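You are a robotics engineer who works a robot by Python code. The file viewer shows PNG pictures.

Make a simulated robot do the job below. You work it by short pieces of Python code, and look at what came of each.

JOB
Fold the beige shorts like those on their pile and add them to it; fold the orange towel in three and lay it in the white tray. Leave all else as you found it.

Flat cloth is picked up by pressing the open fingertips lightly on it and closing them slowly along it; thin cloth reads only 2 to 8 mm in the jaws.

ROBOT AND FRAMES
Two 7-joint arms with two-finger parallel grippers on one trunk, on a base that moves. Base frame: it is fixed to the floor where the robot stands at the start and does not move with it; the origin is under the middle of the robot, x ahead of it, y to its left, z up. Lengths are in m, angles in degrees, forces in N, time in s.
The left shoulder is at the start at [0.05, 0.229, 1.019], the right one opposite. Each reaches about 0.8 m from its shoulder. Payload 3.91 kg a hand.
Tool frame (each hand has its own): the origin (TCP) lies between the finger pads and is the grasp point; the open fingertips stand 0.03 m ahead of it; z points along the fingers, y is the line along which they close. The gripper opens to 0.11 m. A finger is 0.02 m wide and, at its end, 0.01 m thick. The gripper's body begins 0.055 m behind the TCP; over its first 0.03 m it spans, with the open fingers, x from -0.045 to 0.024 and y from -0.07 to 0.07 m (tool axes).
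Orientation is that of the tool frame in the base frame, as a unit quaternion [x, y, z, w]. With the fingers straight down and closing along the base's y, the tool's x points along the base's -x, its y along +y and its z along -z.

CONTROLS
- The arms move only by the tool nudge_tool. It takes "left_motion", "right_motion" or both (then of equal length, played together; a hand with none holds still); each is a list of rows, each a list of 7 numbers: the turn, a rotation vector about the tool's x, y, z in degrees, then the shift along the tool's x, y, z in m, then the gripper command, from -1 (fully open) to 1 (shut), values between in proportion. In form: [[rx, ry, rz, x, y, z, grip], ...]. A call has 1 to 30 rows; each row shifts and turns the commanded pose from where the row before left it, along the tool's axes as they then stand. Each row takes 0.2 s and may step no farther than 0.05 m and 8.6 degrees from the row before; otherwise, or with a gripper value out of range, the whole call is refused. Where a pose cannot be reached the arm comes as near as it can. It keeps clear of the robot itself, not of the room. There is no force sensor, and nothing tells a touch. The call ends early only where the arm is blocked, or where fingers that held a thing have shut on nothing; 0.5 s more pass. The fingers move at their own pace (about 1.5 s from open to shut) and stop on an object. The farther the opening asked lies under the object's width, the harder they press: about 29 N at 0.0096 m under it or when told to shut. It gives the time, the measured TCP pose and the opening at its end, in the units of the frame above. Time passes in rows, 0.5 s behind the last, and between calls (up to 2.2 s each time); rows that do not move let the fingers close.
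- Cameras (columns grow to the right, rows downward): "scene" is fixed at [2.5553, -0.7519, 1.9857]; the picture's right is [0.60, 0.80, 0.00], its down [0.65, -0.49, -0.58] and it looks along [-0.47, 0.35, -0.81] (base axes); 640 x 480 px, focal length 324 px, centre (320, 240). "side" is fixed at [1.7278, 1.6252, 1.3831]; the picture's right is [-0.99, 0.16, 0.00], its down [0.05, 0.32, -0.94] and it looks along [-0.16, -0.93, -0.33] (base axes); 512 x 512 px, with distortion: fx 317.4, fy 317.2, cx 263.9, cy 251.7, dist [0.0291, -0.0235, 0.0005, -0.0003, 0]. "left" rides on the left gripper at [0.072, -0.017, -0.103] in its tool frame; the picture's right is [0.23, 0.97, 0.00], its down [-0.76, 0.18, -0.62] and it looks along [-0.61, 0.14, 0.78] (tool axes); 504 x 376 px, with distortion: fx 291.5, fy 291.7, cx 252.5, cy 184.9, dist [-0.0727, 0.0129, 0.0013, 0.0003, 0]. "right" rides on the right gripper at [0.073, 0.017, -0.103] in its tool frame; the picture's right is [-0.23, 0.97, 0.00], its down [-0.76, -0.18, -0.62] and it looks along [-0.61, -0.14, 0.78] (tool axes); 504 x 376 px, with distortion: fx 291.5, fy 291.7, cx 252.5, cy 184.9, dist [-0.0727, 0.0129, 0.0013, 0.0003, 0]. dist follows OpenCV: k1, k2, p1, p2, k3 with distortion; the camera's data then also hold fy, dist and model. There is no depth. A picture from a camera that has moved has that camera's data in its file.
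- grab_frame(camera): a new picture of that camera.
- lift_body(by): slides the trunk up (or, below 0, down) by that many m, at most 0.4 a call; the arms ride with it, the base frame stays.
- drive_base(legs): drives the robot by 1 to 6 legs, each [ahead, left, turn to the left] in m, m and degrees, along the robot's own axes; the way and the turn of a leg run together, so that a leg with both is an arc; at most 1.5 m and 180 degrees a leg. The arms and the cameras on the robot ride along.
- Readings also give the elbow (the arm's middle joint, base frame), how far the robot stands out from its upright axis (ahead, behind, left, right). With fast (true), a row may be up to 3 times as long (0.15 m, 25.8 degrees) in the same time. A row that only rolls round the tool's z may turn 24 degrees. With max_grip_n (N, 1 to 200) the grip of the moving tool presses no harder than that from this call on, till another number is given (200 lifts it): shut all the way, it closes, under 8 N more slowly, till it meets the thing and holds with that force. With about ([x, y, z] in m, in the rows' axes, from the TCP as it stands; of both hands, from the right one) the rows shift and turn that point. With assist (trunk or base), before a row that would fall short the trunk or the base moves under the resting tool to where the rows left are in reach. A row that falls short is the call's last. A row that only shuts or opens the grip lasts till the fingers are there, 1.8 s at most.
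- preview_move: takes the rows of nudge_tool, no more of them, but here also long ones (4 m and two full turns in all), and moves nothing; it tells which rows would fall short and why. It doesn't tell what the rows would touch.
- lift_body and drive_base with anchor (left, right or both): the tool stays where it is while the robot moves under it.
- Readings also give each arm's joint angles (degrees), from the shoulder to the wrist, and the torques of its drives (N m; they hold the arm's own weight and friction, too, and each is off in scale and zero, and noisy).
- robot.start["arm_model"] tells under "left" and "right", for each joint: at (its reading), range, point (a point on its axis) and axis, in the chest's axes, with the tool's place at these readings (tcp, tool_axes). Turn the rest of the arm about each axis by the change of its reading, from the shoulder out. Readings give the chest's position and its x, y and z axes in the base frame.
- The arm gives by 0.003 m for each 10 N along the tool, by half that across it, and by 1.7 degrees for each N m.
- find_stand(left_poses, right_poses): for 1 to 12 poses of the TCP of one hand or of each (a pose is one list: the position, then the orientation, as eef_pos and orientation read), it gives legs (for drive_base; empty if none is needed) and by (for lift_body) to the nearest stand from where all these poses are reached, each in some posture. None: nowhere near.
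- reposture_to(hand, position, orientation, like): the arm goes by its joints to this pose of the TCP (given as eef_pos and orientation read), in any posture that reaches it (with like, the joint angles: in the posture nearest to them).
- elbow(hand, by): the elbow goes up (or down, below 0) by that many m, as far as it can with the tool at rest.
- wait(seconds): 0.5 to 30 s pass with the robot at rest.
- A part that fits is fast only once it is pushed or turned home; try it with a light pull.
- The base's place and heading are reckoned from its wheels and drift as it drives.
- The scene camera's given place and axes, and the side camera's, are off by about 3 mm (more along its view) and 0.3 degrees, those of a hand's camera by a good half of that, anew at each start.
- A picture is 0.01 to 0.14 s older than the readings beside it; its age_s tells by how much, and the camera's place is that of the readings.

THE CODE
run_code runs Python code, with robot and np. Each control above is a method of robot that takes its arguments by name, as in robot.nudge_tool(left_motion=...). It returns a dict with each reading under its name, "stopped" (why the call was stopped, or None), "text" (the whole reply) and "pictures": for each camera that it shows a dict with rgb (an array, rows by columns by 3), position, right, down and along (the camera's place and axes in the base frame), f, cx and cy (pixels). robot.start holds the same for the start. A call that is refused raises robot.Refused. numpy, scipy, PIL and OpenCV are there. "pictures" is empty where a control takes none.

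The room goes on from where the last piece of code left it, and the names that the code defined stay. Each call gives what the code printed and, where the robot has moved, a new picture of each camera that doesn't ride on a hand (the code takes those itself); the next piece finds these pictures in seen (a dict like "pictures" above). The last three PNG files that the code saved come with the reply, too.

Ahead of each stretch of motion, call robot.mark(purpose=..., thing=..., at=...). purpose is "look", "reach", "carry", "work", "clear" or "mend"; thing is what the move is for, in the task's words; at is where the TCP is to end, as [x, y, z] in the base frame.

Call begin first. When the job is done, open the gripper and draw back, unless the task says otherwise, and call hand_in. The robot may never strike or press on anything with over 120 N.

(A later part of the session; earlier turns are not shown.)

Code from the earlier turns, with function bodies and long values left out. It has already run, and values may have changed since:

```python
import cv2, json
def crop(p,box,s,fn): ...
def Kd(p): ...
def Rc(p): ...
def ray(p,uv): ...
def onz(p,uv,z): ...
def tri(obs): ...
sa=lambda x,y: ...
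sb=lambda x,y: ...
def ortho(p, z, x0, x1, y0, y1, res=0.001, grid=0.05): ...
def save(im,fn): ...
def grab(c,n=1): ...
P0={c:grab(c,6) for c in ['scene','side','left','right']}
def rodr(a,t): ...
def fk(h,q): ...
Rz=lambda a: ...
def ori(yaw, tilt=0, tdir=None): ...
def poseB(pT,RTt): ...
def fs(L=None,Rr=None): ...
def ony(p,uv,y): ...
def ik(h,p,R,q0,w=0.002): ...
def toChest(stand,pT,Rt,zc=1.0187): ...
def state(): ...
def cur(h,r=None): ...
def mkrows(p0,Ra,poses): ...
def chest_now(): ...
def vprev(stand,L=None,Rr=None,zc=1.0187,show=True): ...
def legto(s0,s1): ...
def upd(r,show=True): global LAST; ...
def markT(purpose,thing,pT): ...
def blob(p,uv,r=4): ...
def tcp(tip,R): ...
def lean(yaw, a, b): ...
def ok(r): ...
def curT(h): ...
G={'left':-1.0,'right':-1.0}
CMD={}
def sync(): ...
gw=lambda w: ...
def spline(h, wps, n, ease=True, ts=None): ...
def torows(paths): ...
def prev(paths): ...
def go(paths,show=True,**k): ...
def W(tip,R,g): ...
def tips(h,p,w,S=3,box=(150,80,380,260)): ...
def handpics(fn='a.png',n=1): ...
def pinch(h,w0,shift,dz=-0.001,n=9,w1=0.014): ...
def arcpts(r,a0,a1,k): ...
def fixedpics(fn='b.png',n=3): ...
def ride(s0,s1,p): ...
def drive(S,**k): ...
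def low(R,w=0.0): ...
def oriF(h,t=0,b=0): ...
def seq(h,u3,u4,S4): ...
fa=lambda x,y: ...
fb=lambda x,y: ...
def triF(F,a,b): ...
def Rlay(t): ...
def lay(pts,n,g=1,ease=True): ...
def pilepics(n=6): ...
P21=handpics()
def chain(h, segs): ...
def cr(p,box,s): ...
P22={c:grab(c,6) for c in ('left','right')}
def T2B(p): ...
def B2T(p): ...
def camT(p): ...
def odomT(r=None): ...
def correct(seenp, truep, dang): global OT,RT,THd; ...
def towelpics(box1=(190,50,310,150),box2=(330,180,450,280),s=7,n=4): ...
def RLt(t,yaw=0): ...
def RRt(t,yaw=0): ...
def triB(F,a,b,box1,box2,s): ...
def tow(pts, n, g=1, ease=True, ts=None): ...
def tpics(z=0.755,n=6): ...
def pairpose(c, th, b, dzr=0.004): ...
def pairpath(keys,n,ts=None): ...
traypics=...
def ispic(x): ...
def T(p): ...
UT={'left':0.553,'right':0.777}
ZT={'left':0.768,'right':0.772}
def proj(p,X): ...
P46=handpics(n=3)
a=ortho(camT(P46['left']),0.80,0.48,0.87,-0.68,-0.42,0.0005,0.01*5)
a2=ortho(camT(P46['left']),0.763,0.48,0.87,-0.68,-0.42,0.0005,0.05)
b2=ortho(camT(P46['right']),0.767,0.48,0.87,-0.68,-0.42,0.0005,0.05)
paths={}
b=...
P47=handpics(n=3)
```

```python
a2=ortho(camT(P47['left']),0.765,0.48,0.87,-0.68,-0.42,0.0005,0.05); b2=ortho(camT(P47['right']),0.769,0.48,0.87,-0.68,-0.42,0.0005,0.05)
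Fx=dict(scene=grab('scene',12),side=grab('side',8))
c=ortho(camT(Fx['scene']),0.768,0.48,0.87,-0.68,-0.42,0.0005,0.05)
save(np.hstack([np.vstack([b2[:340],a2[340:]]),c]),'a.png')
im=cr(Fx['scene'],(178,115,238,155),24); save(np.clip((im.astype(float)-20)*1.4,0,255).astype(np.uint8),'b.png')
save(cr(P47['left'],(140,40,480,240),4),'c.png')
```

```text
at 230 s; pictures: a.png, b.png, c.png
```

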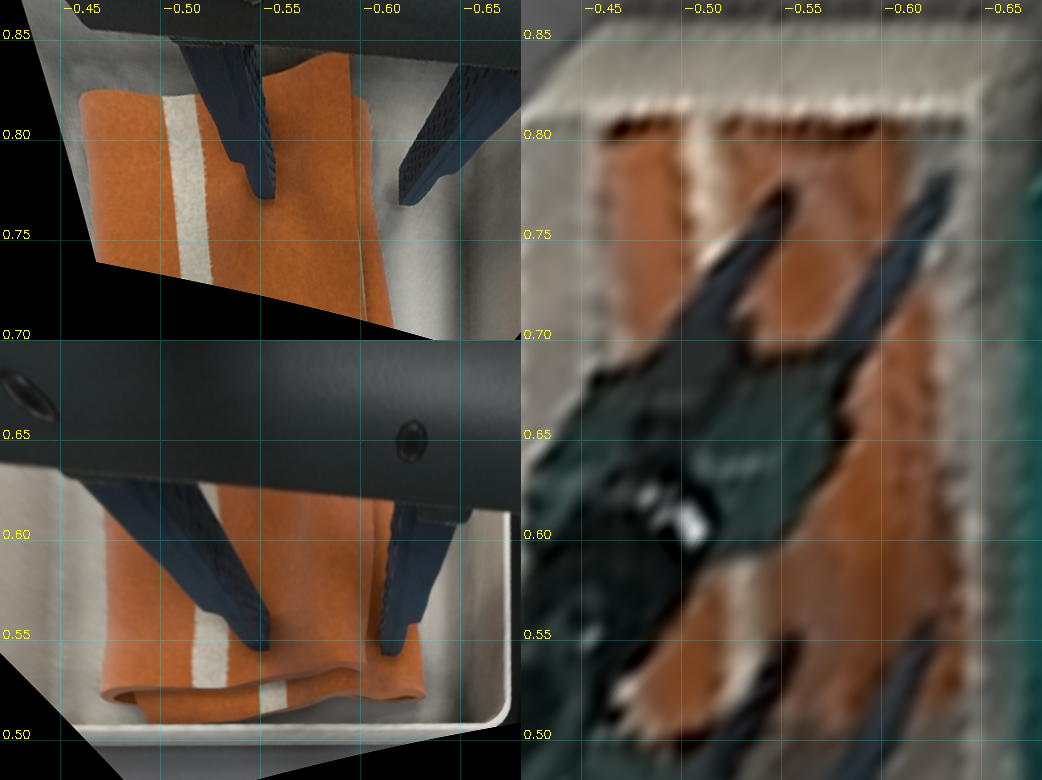

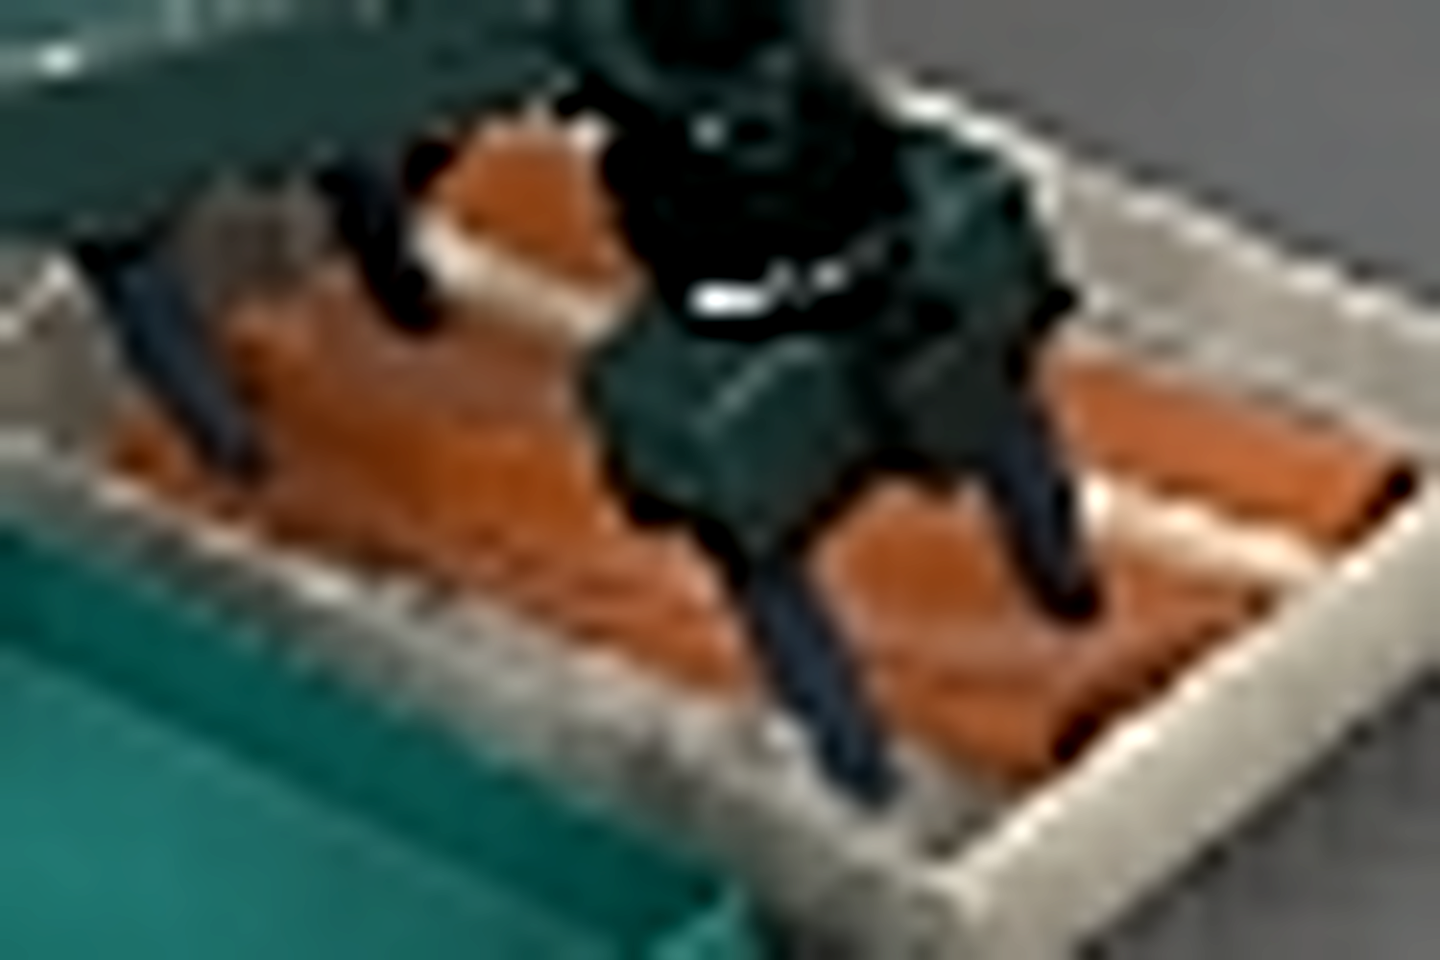

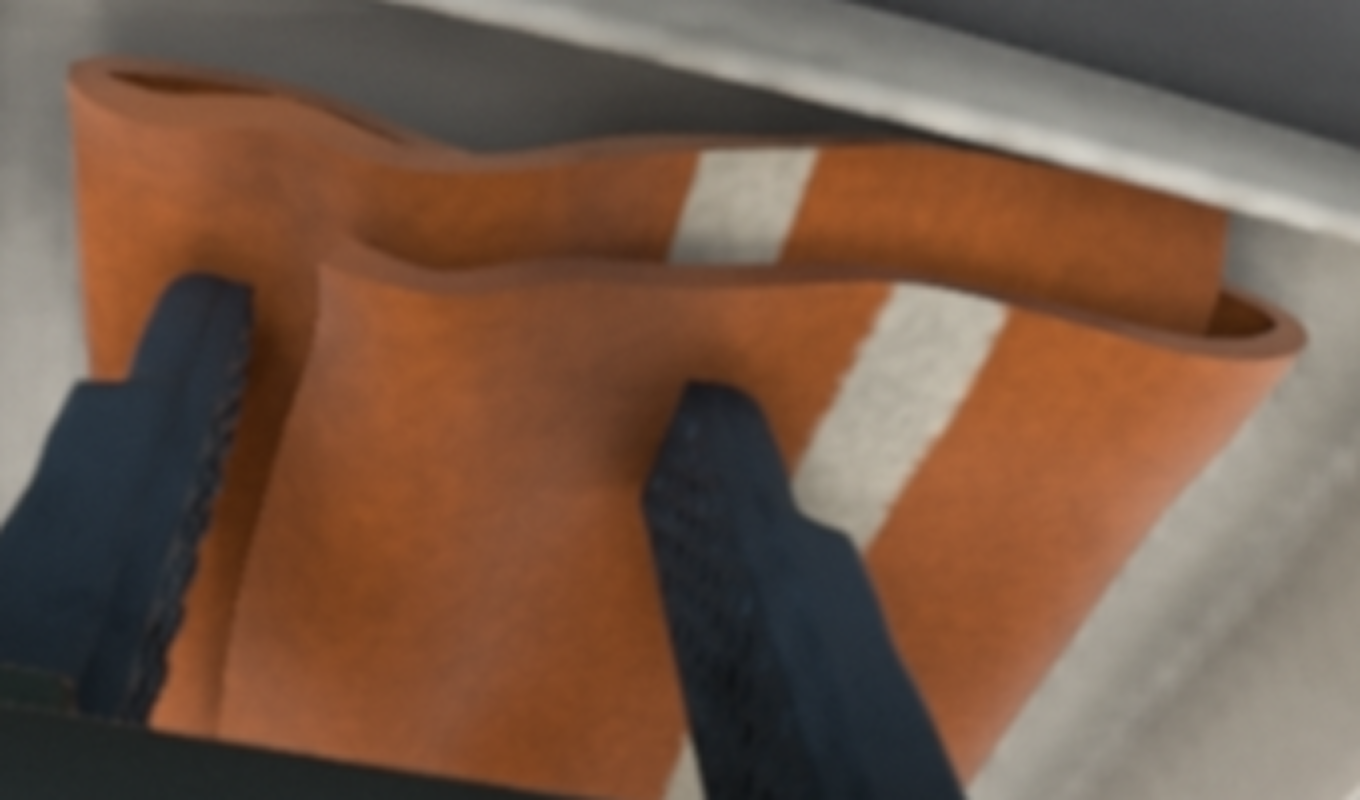

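```python
h='right'
Rr5=lean(0,0,7)
w=0.046; vc=-0.593+w/2
paths={h:spline(h,[W([0.778,-0.590,0.783],lean(0,0,5),gw(0.061)),W([0.784,-0.578,0.795],Rr5,gw(0.05)),W([0.788,vc,0.786],Rr5,gw(w)),W([0.788,vc,0.7655],Rr5,gw(w))],9)}
prev(paths)
markT('mend','orange towel',paths[h][-1][0])
r=go(paths)
P48=handpics(n=3)
b2=ortho(camT(P48['right']),0.767,0.70,0.87,-0.68,-0.42,0.00025,0.05); save(b2,'b.png')
```

```text
preview: every row is in reach
t 232.0 stopped None chest z 1.0202
  right tip [ 0.788  -0.5697  0.7669] err mm [0.  0.4 1.4] rot 0.2 w 0.0451 q [83.5, 32.5, -83.8, 56.5, -92.5, 83.3, -120.7] tau [13.42, 0.59, 4.08, 0.94, 0.17, -0.19, -0.06]
at 232 s; pictures: scene, side, a.png, b.png
```

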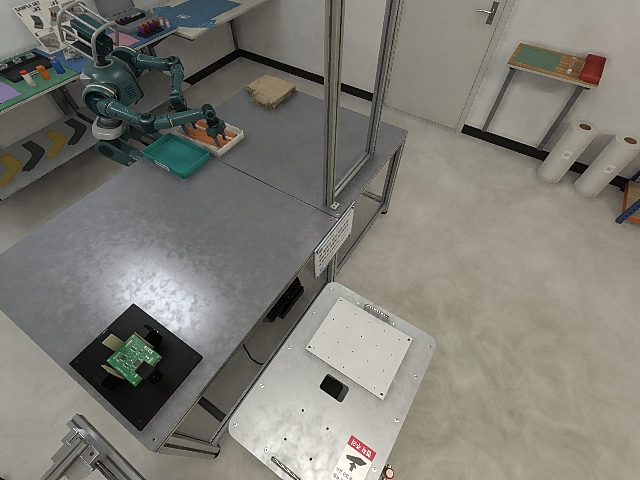

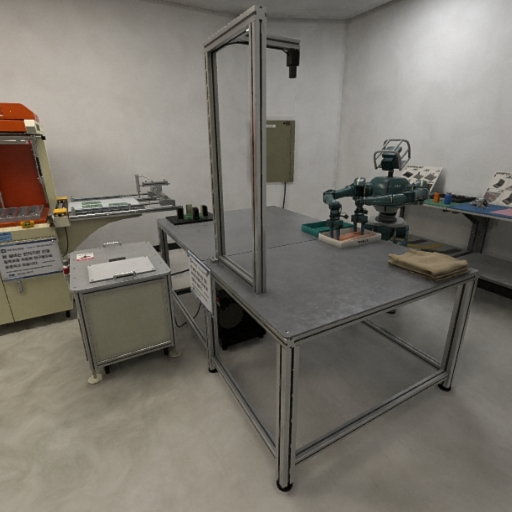

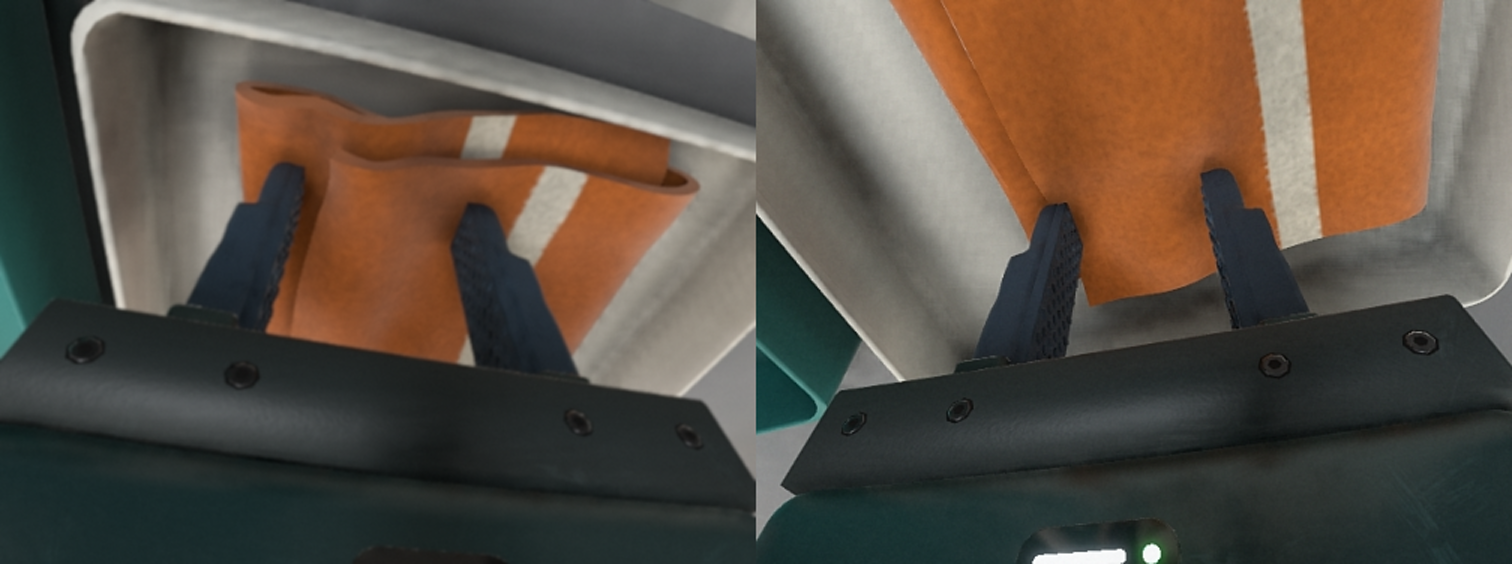

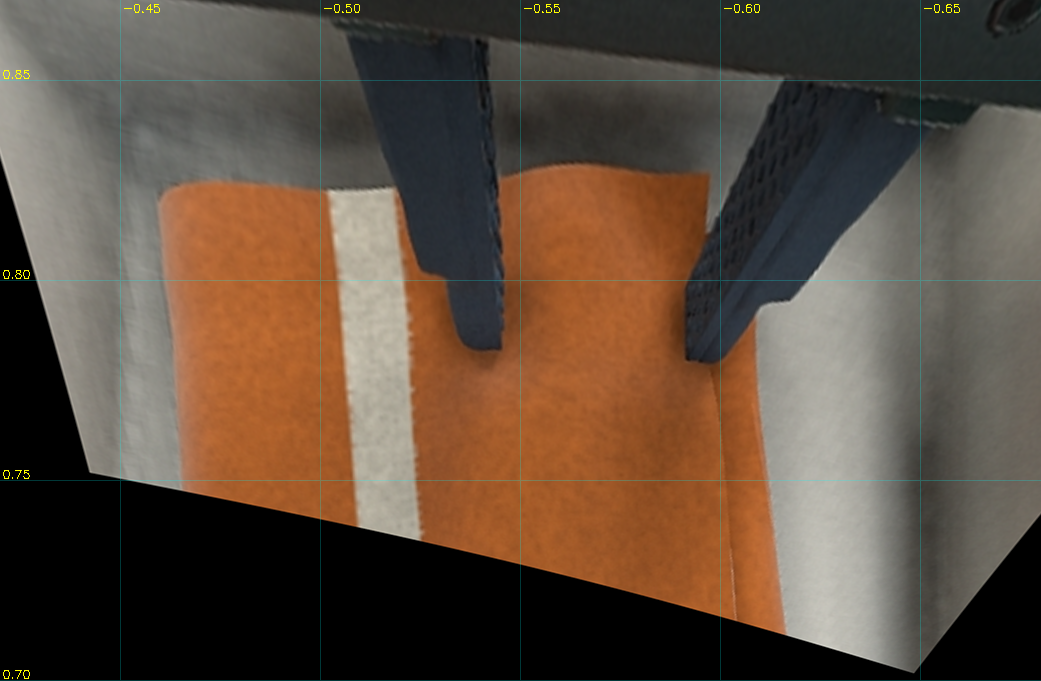

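```python
paths={}
for h,w0,w1,dz in (('left',0.054,0.060,-0.001),('right',0.046,0.062,0.0)):
    p,R=CMD[h]; out=[]
    for s in (0.25,0.5,0.75,1.0,1.0,1.0):
        w=w0+(w1-w0)*s
        if h=='left': w=w0+(w1-w0)*(0.5 if s<0.6 else 1)
        out.append((p+[0,-(w-w0)/2,dz+(0.0008*s if h=='right' else 0)],R,gw(w)))
    paths[h]=out
markT('mend','orange towel',paths['right'][-1][0])
r=go(paths)
P49=handpics('c.png',n=2)
paths={}
for h in ('left','right'):
    p,R=CMD[h]
    paths[h]=spline(h,[(p+[0,0,0.03],R,G[h]),(p+[-0.005,0.015,0.11],lean(0,0,2),G[h])],7)
prev(paths)
markT('clear','orange towel',paths['right'][-1][0])
r=go(paths)
P50=handpics(n=3); F50=traypics()
```

```text
t 233.2 stopped None chest z 1.0201
  left tip [ 0.5527 -0.5855  0.762 ] err mm [-0.4 -1.4  0.3] rot 0.4 w 0.0595 q [91.6, -11.9, -99.4, 71.5, 91.0, -84.9, 48.2] tau [12.32, -0.81, 5.55, 0.36, 0.15, -0.07, 0.08]
  right tip [ 0.7877 -0.5776  0.7681] err mm [-0.4  0.5  1.8] rot 0.3 w 0.0622 q [83.4, 34.4, -83.8, 59.0, -92.6, 83.2, -120.2] tau [13.44, 1.28, 4.42, 0.21, 0.0, 0.03, -0.06]
preview: every row is in reach
t 235.0 stopped None chest z 1.0187
  left tip [ 0.5482 -0.5719  0.8714] err mm [ 0.2 -1.2 -0.2] rot 0.1 w 0.0597 q [100.8, -7.4, -89.6, 73.2, 99.1, -93.6, 45.2] tau [13.23, 0.45, 6.25, -0.68, 0.07, -0.19, 0.08]
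  right tip [ 0.7826 -0.5663  0.8754] err mm [-0.5 -0.7 -0.7] rot 0.2 w 0.0625 q [94.9, 27.9, -83.2, 51.7, -91.2, 97.9, -120.4] tau [16.98, 0.13, 4.82, 0.32, 0.16, -0.02, -0.08]
at 235 s; pictures: scene, side, c.png, a.png, b.png
```

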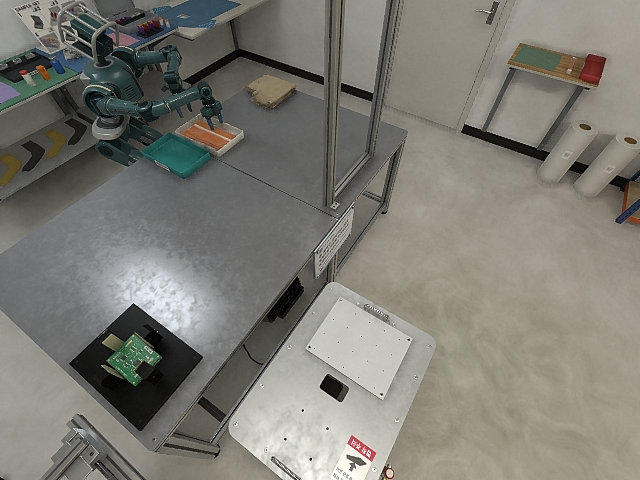

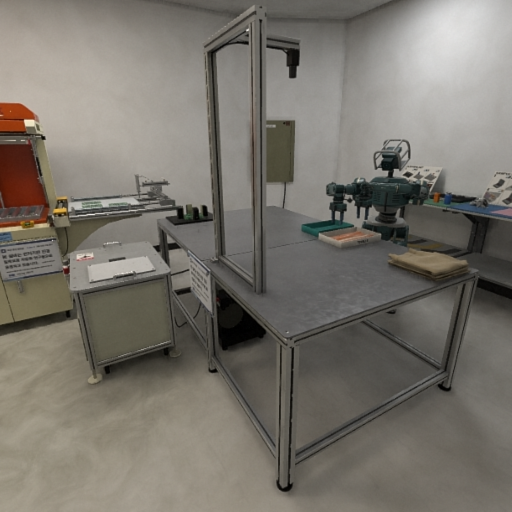

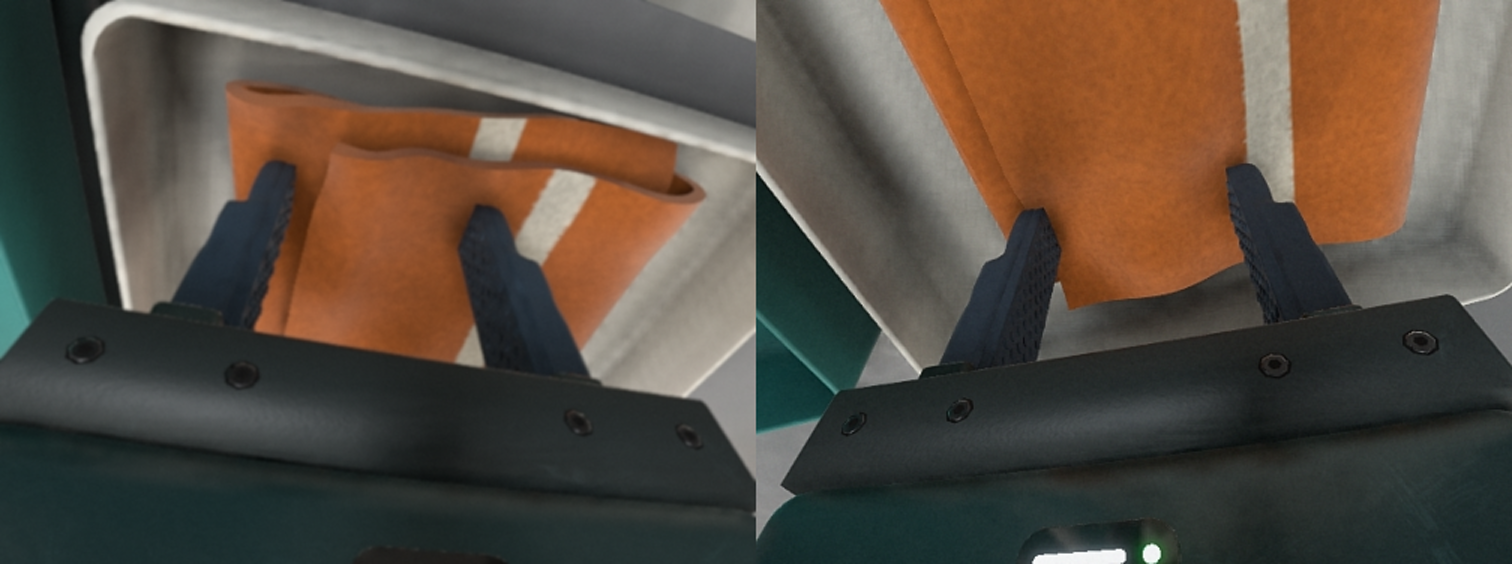

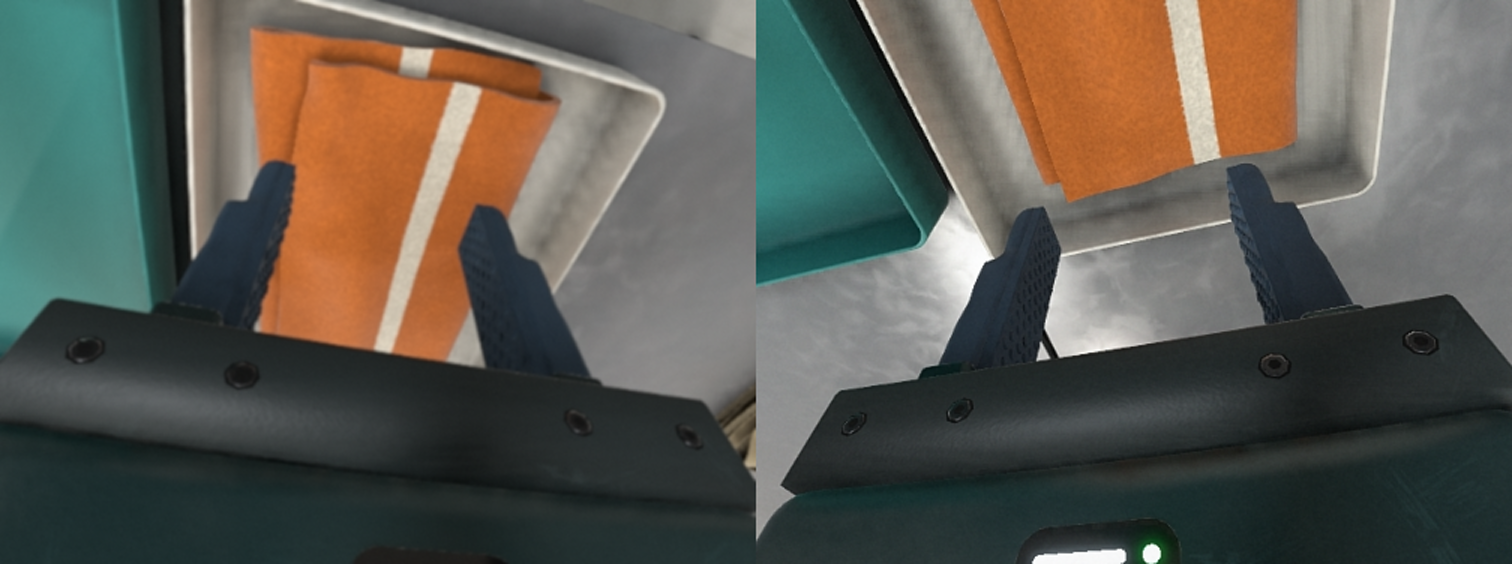

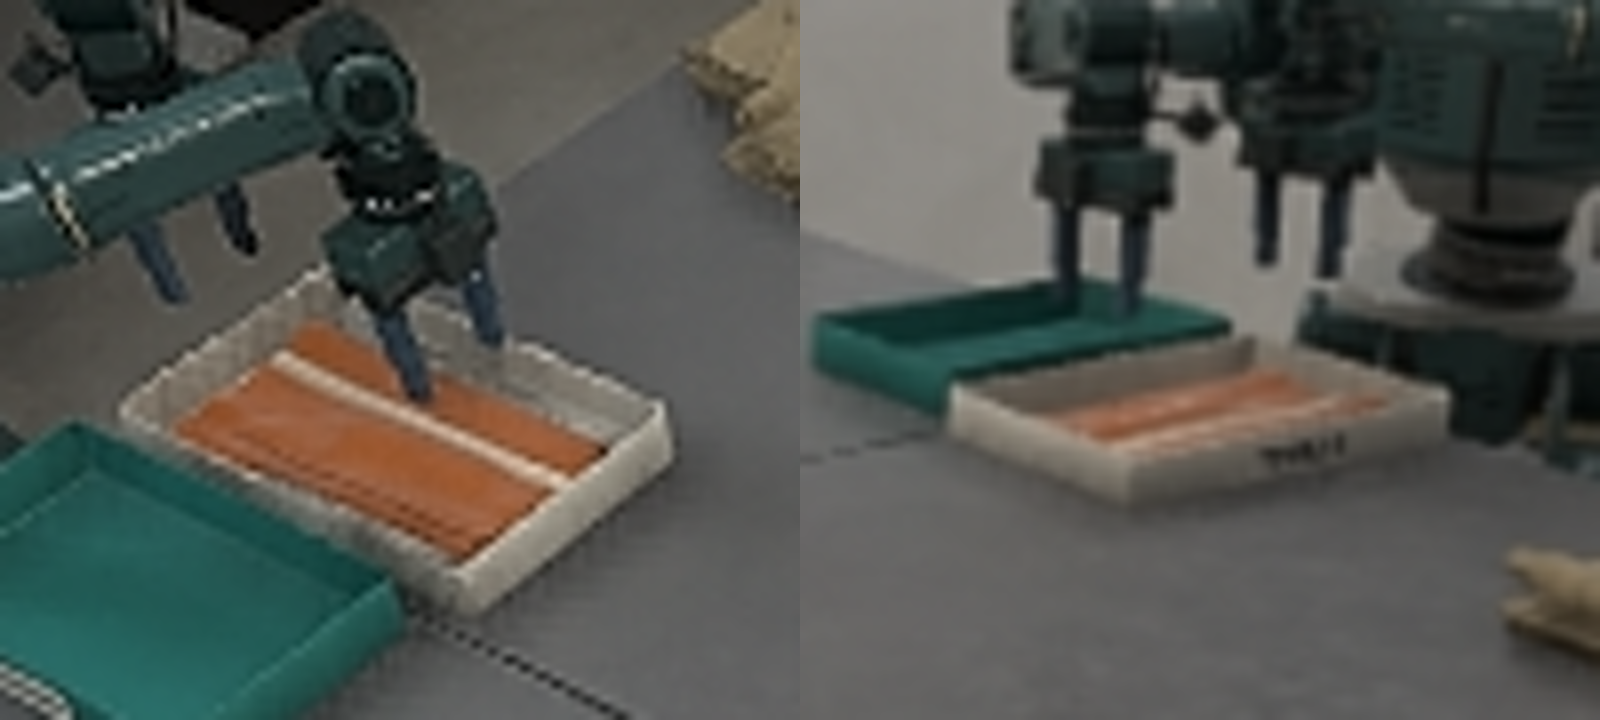

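```python
a2=ortho(camT(P50['left']),0.765,0.48,0.87,-0.68,-0.42,0.0005,0.05); b2=ortho(camT(P50['right']),0.769,0.48,0.87,-0.68,-0.42,0.0005,0.05)
c=ortho(camT(F50['scene']),0.768,0.48,0.87,-0.68,-0.42,0.0005,0.05)
save(np.hstack([a2,b2,c]),'a.png')
S=robot.start['pictures']
save(np.vstack([np.hstack([cr(S['scene'],(130,60,310,190),4),cr(F50['scene'],(130,60,310,190),4)]),np.hstack([cr(S['side'],(295,190,475,290),4),cr(F50['side'],(295,190,475,290),4)])]),'b.png')
```

```text
at 235 s; pictures: a.png, b.png
```

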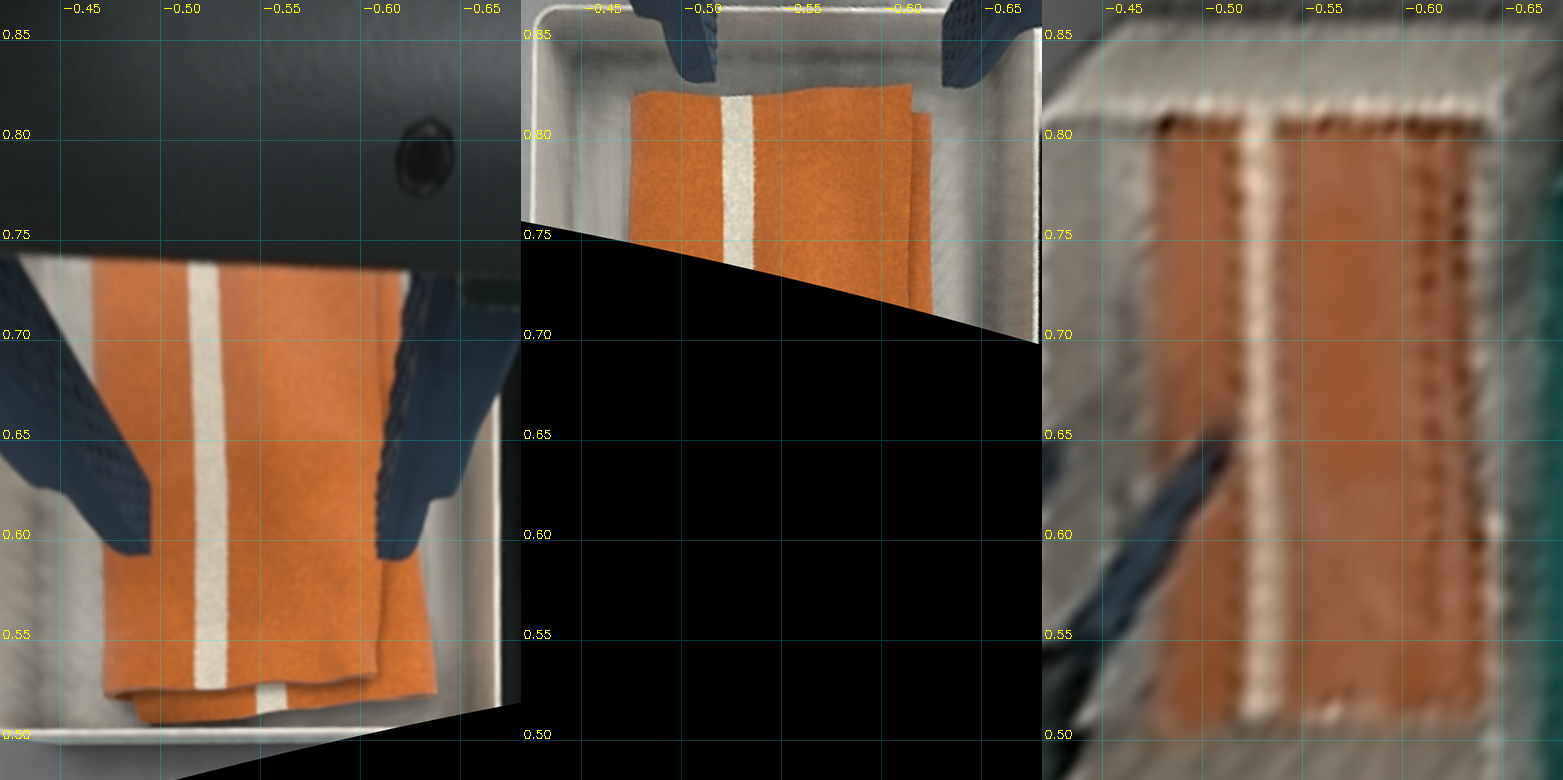

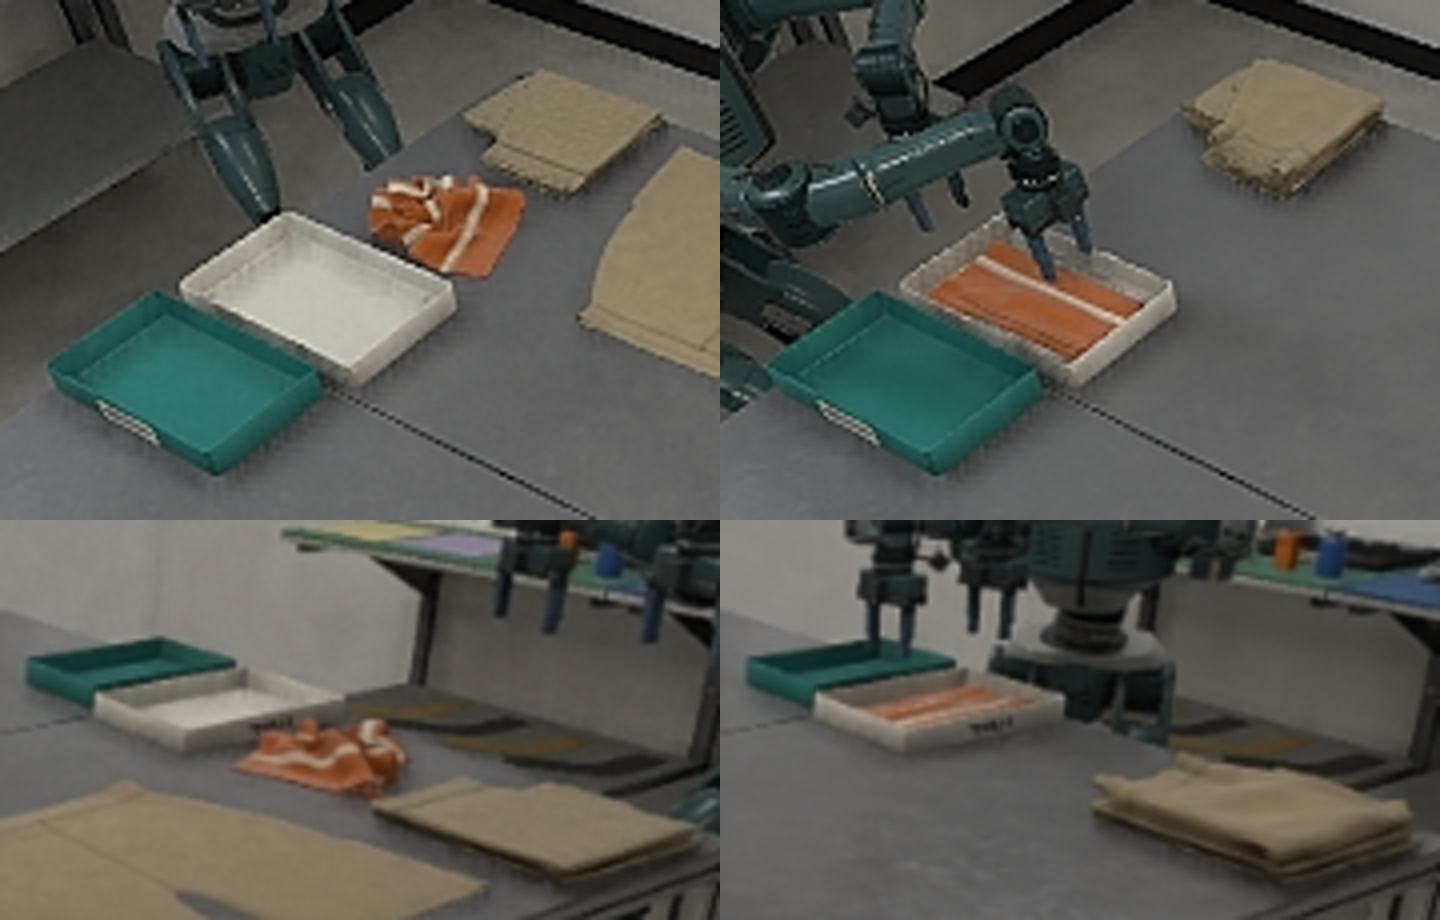

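```python
Fx=dict(scene=grab('scene',16),side=grab('side',16))
def br(im,a=1.5): return np.clip((im.astype(float)-10)*a,0,255).astype(np.uint8)
save(br(np.vstack([np.hstack([cr(P0['scene'],(238,65,303,115),11),cr(Fx['scene'],(238,65,303,115),11)])])),'a.png')
save(br(np.vstack([cr(P0['side'],(378,240,478,288),12),cr(Fx['side'],(378,240,478,288),12)]),1.8),'b.png')
save(cv2.resize(np.vstack([np.hstack([Px['left']['rgb'],Px['right']['rgb']]) for Px in [P21,P22]]),None,fx=1.5,fy=1.5,interpolation=cv2.INTER_CUBIC),'c.png')
```

```text
at 235 s; pictures: a.png, b.png, c.png
```

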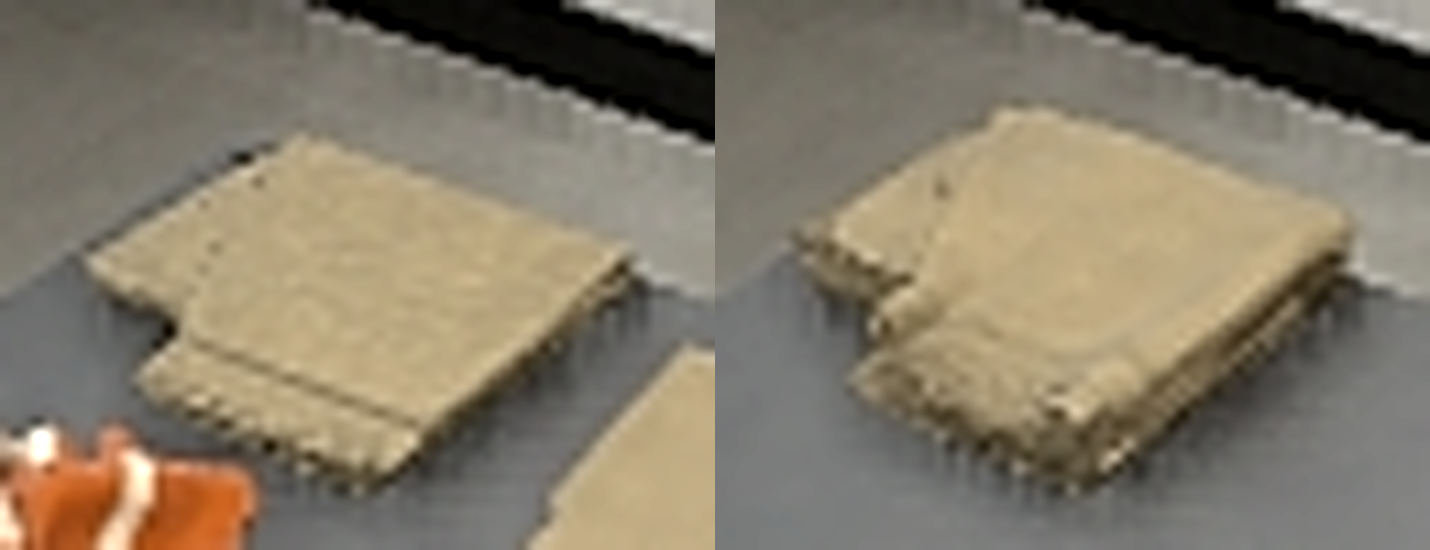

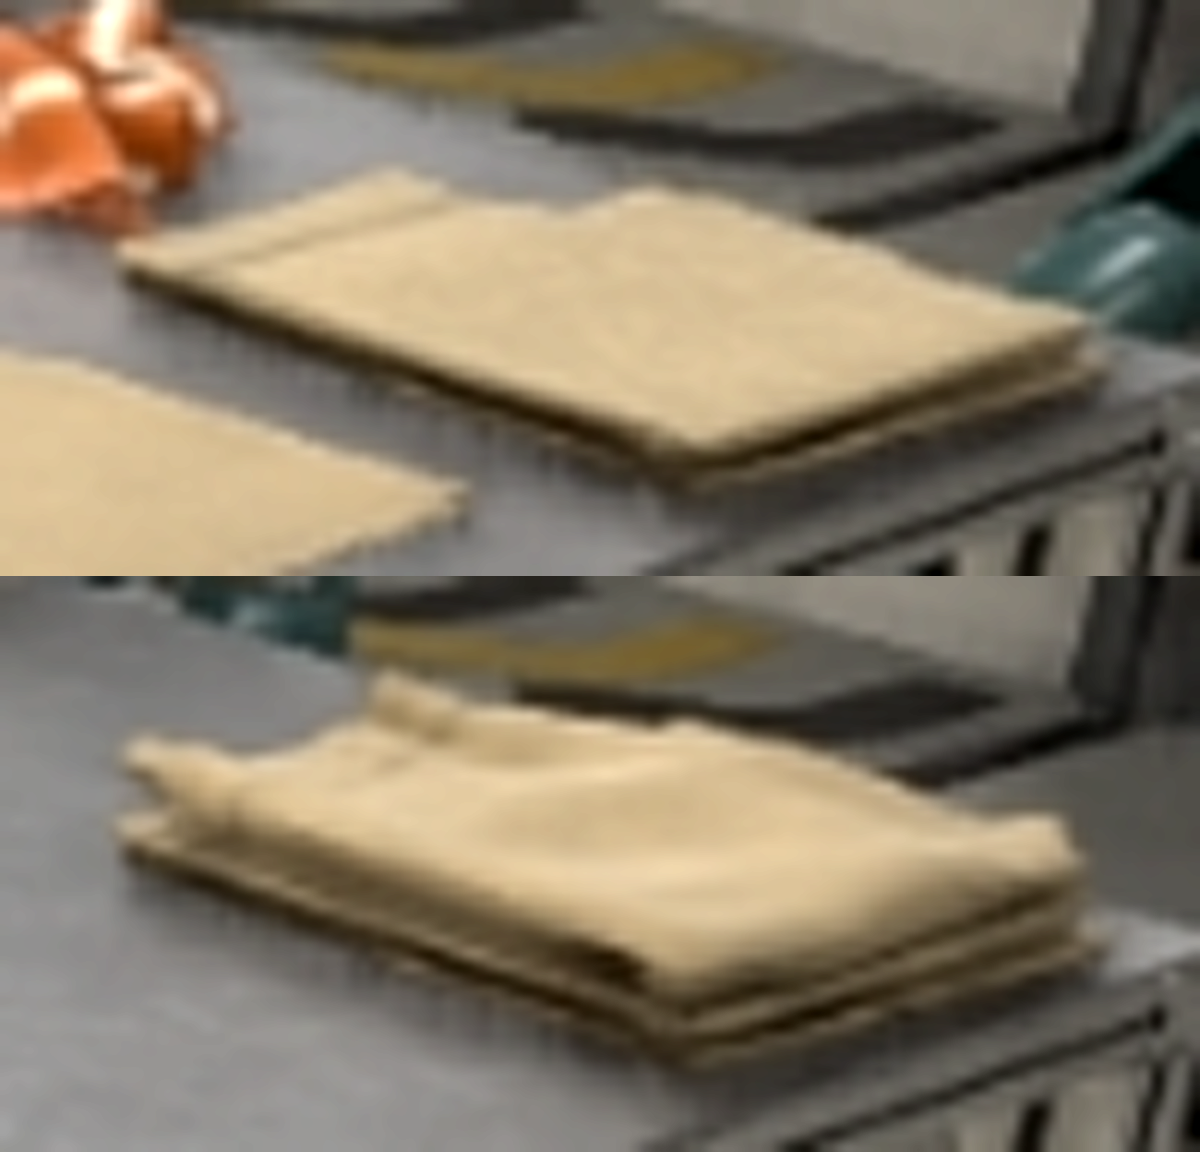

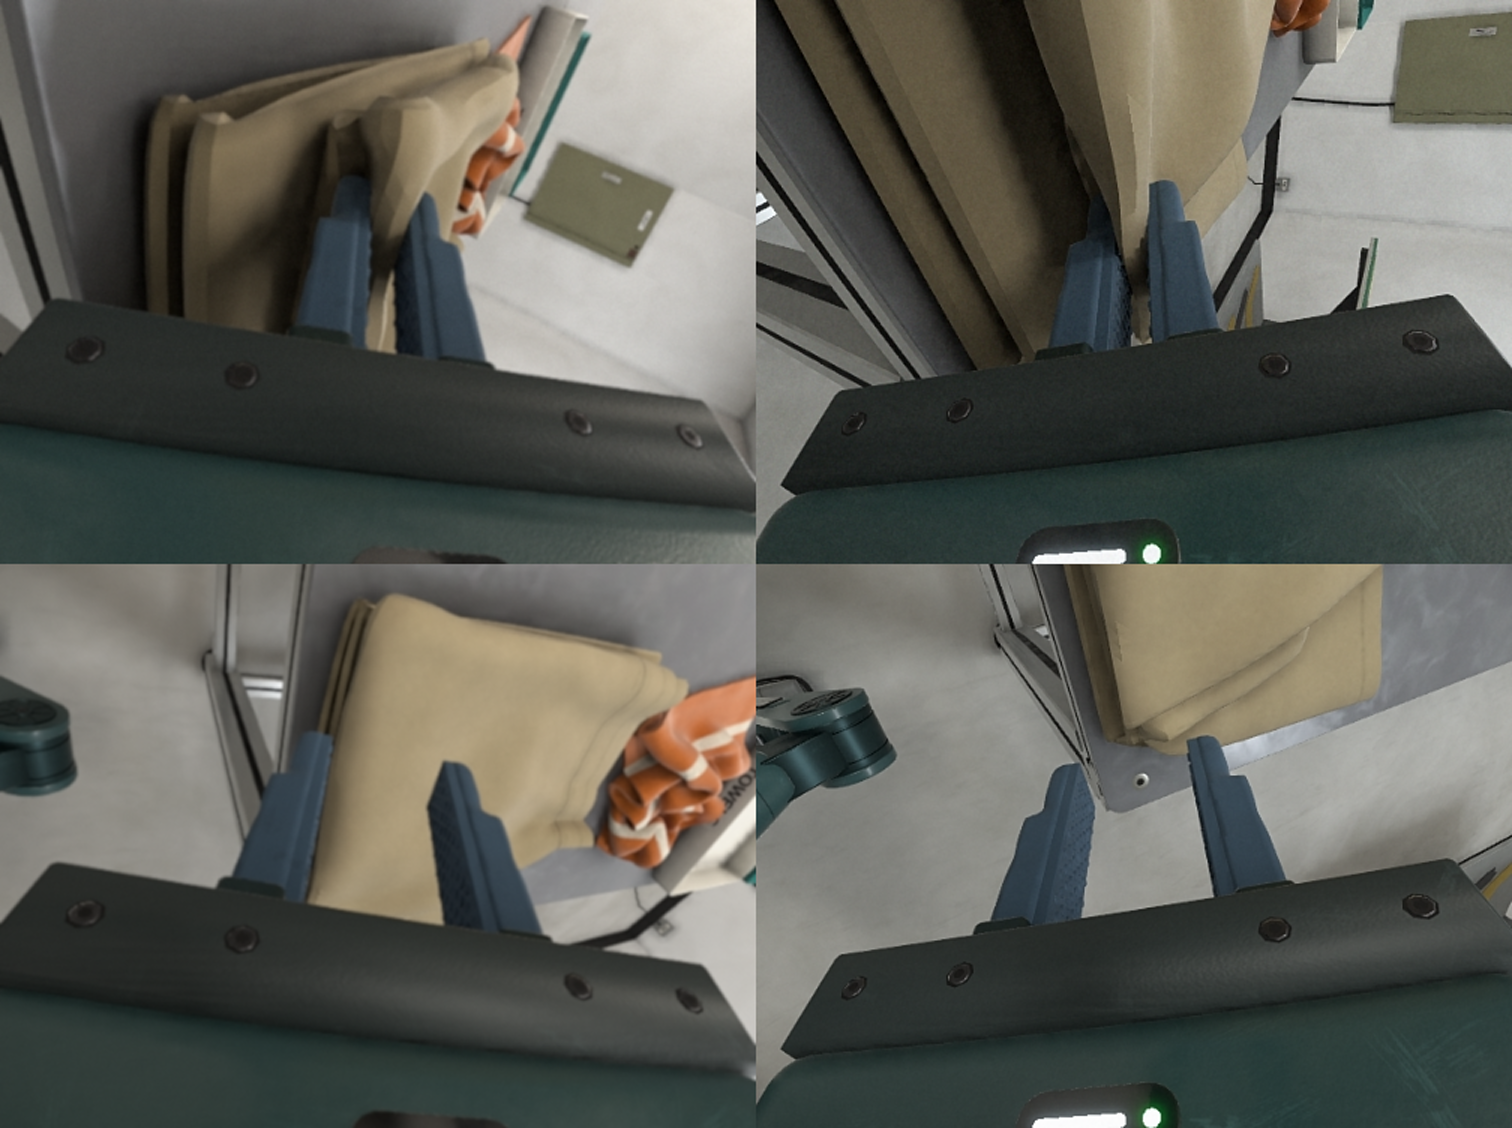

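```python
paths={'left':spline('left',[W([0.47,-0.47,0.97],lean(10,0,0),-1)],8),'right':spline('right',[W([0.64,-0.68,0.97],lean(10,0,0),-1)],8)}
if prev(paths):
    markT('clear','orange towel',paths['right'][-1][0])
    r=go(paths)
    P51=handpics(n=2); F51=traypics()
```

```text
preview: every row is in reach
t 237.1 stopped None chest z 1.0188
  left tip [ 0.4699 -0.471   0.9685] err mm [-0.1 -1.  -1.5] rot 0.2 w 0.1096 q [108.7, 15.5, -82.2, 90.3, 108.6, -102.0, 52.6] tau [13.79, -0.19, 6.28, -1.21, 0.18, -0.2, 0.14]
  right tip [ 0.6401 -0.6801  0.9695] err mm [ 0.2 -0.2 -0.5] rot 0.3 w 0.11 q [111.8, 53.3, -87.1, 100.4, -72.7, 107.2, -104.3] tau [11.04, -1.13, 5.72, -1.0, 0.03, -0.01, 0.04]
at 237 s; pictures: scene, side, a.png, b.png
```

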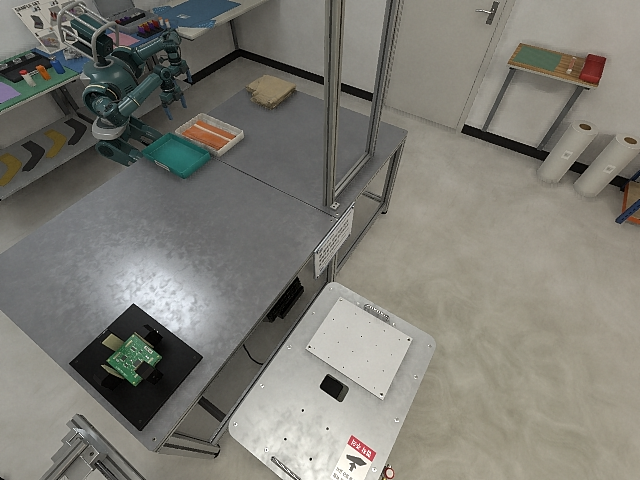

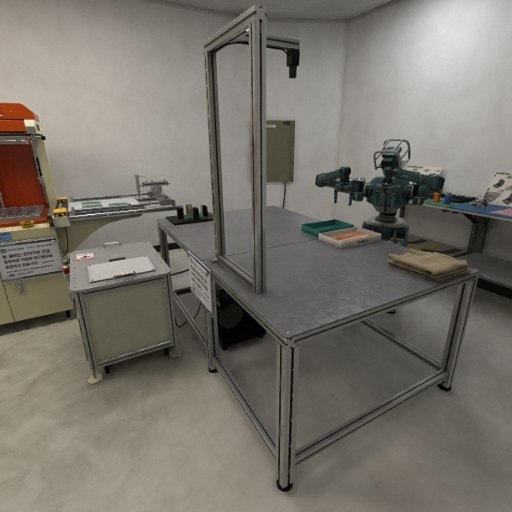

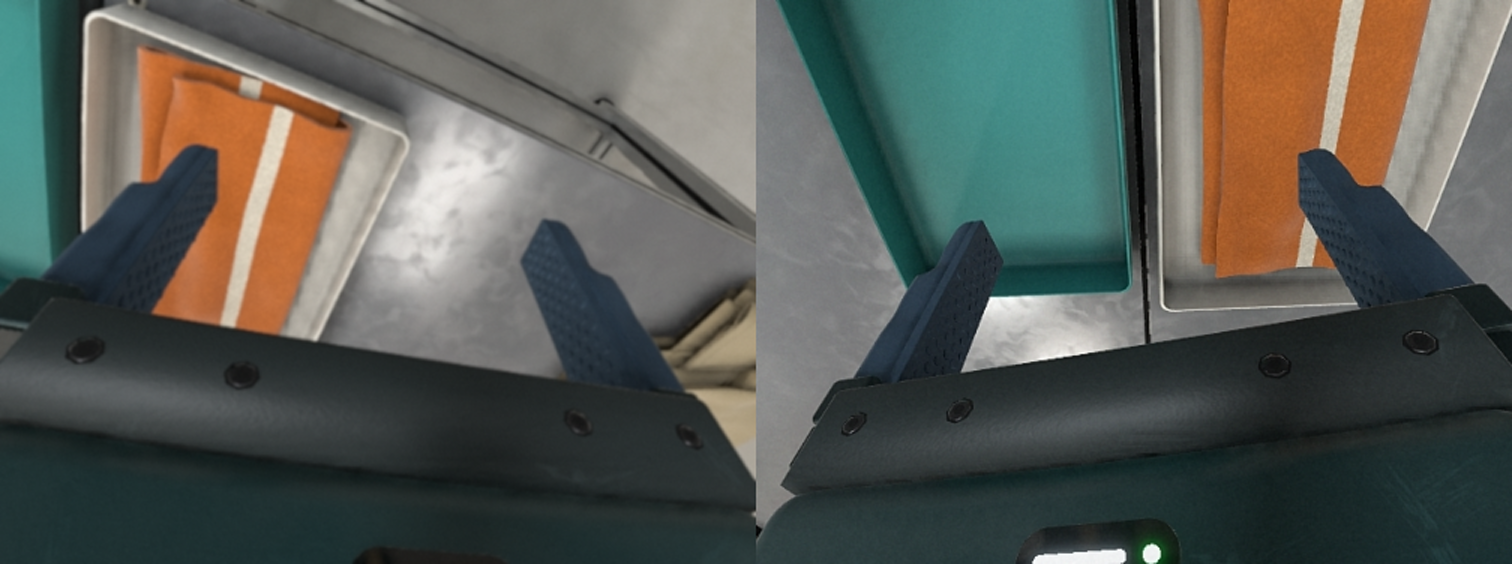

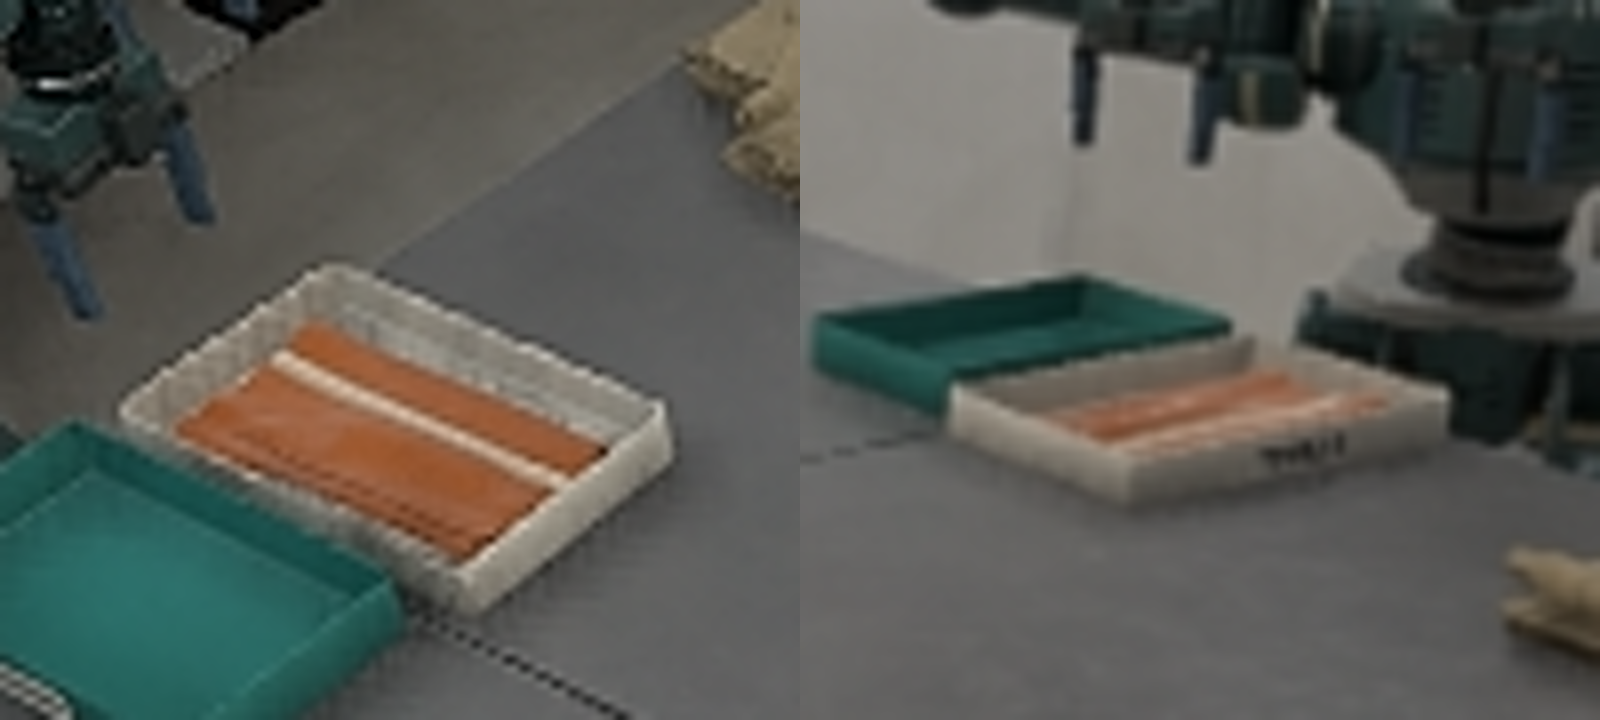

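Request:
hand_in()

```text
Handed in.
```

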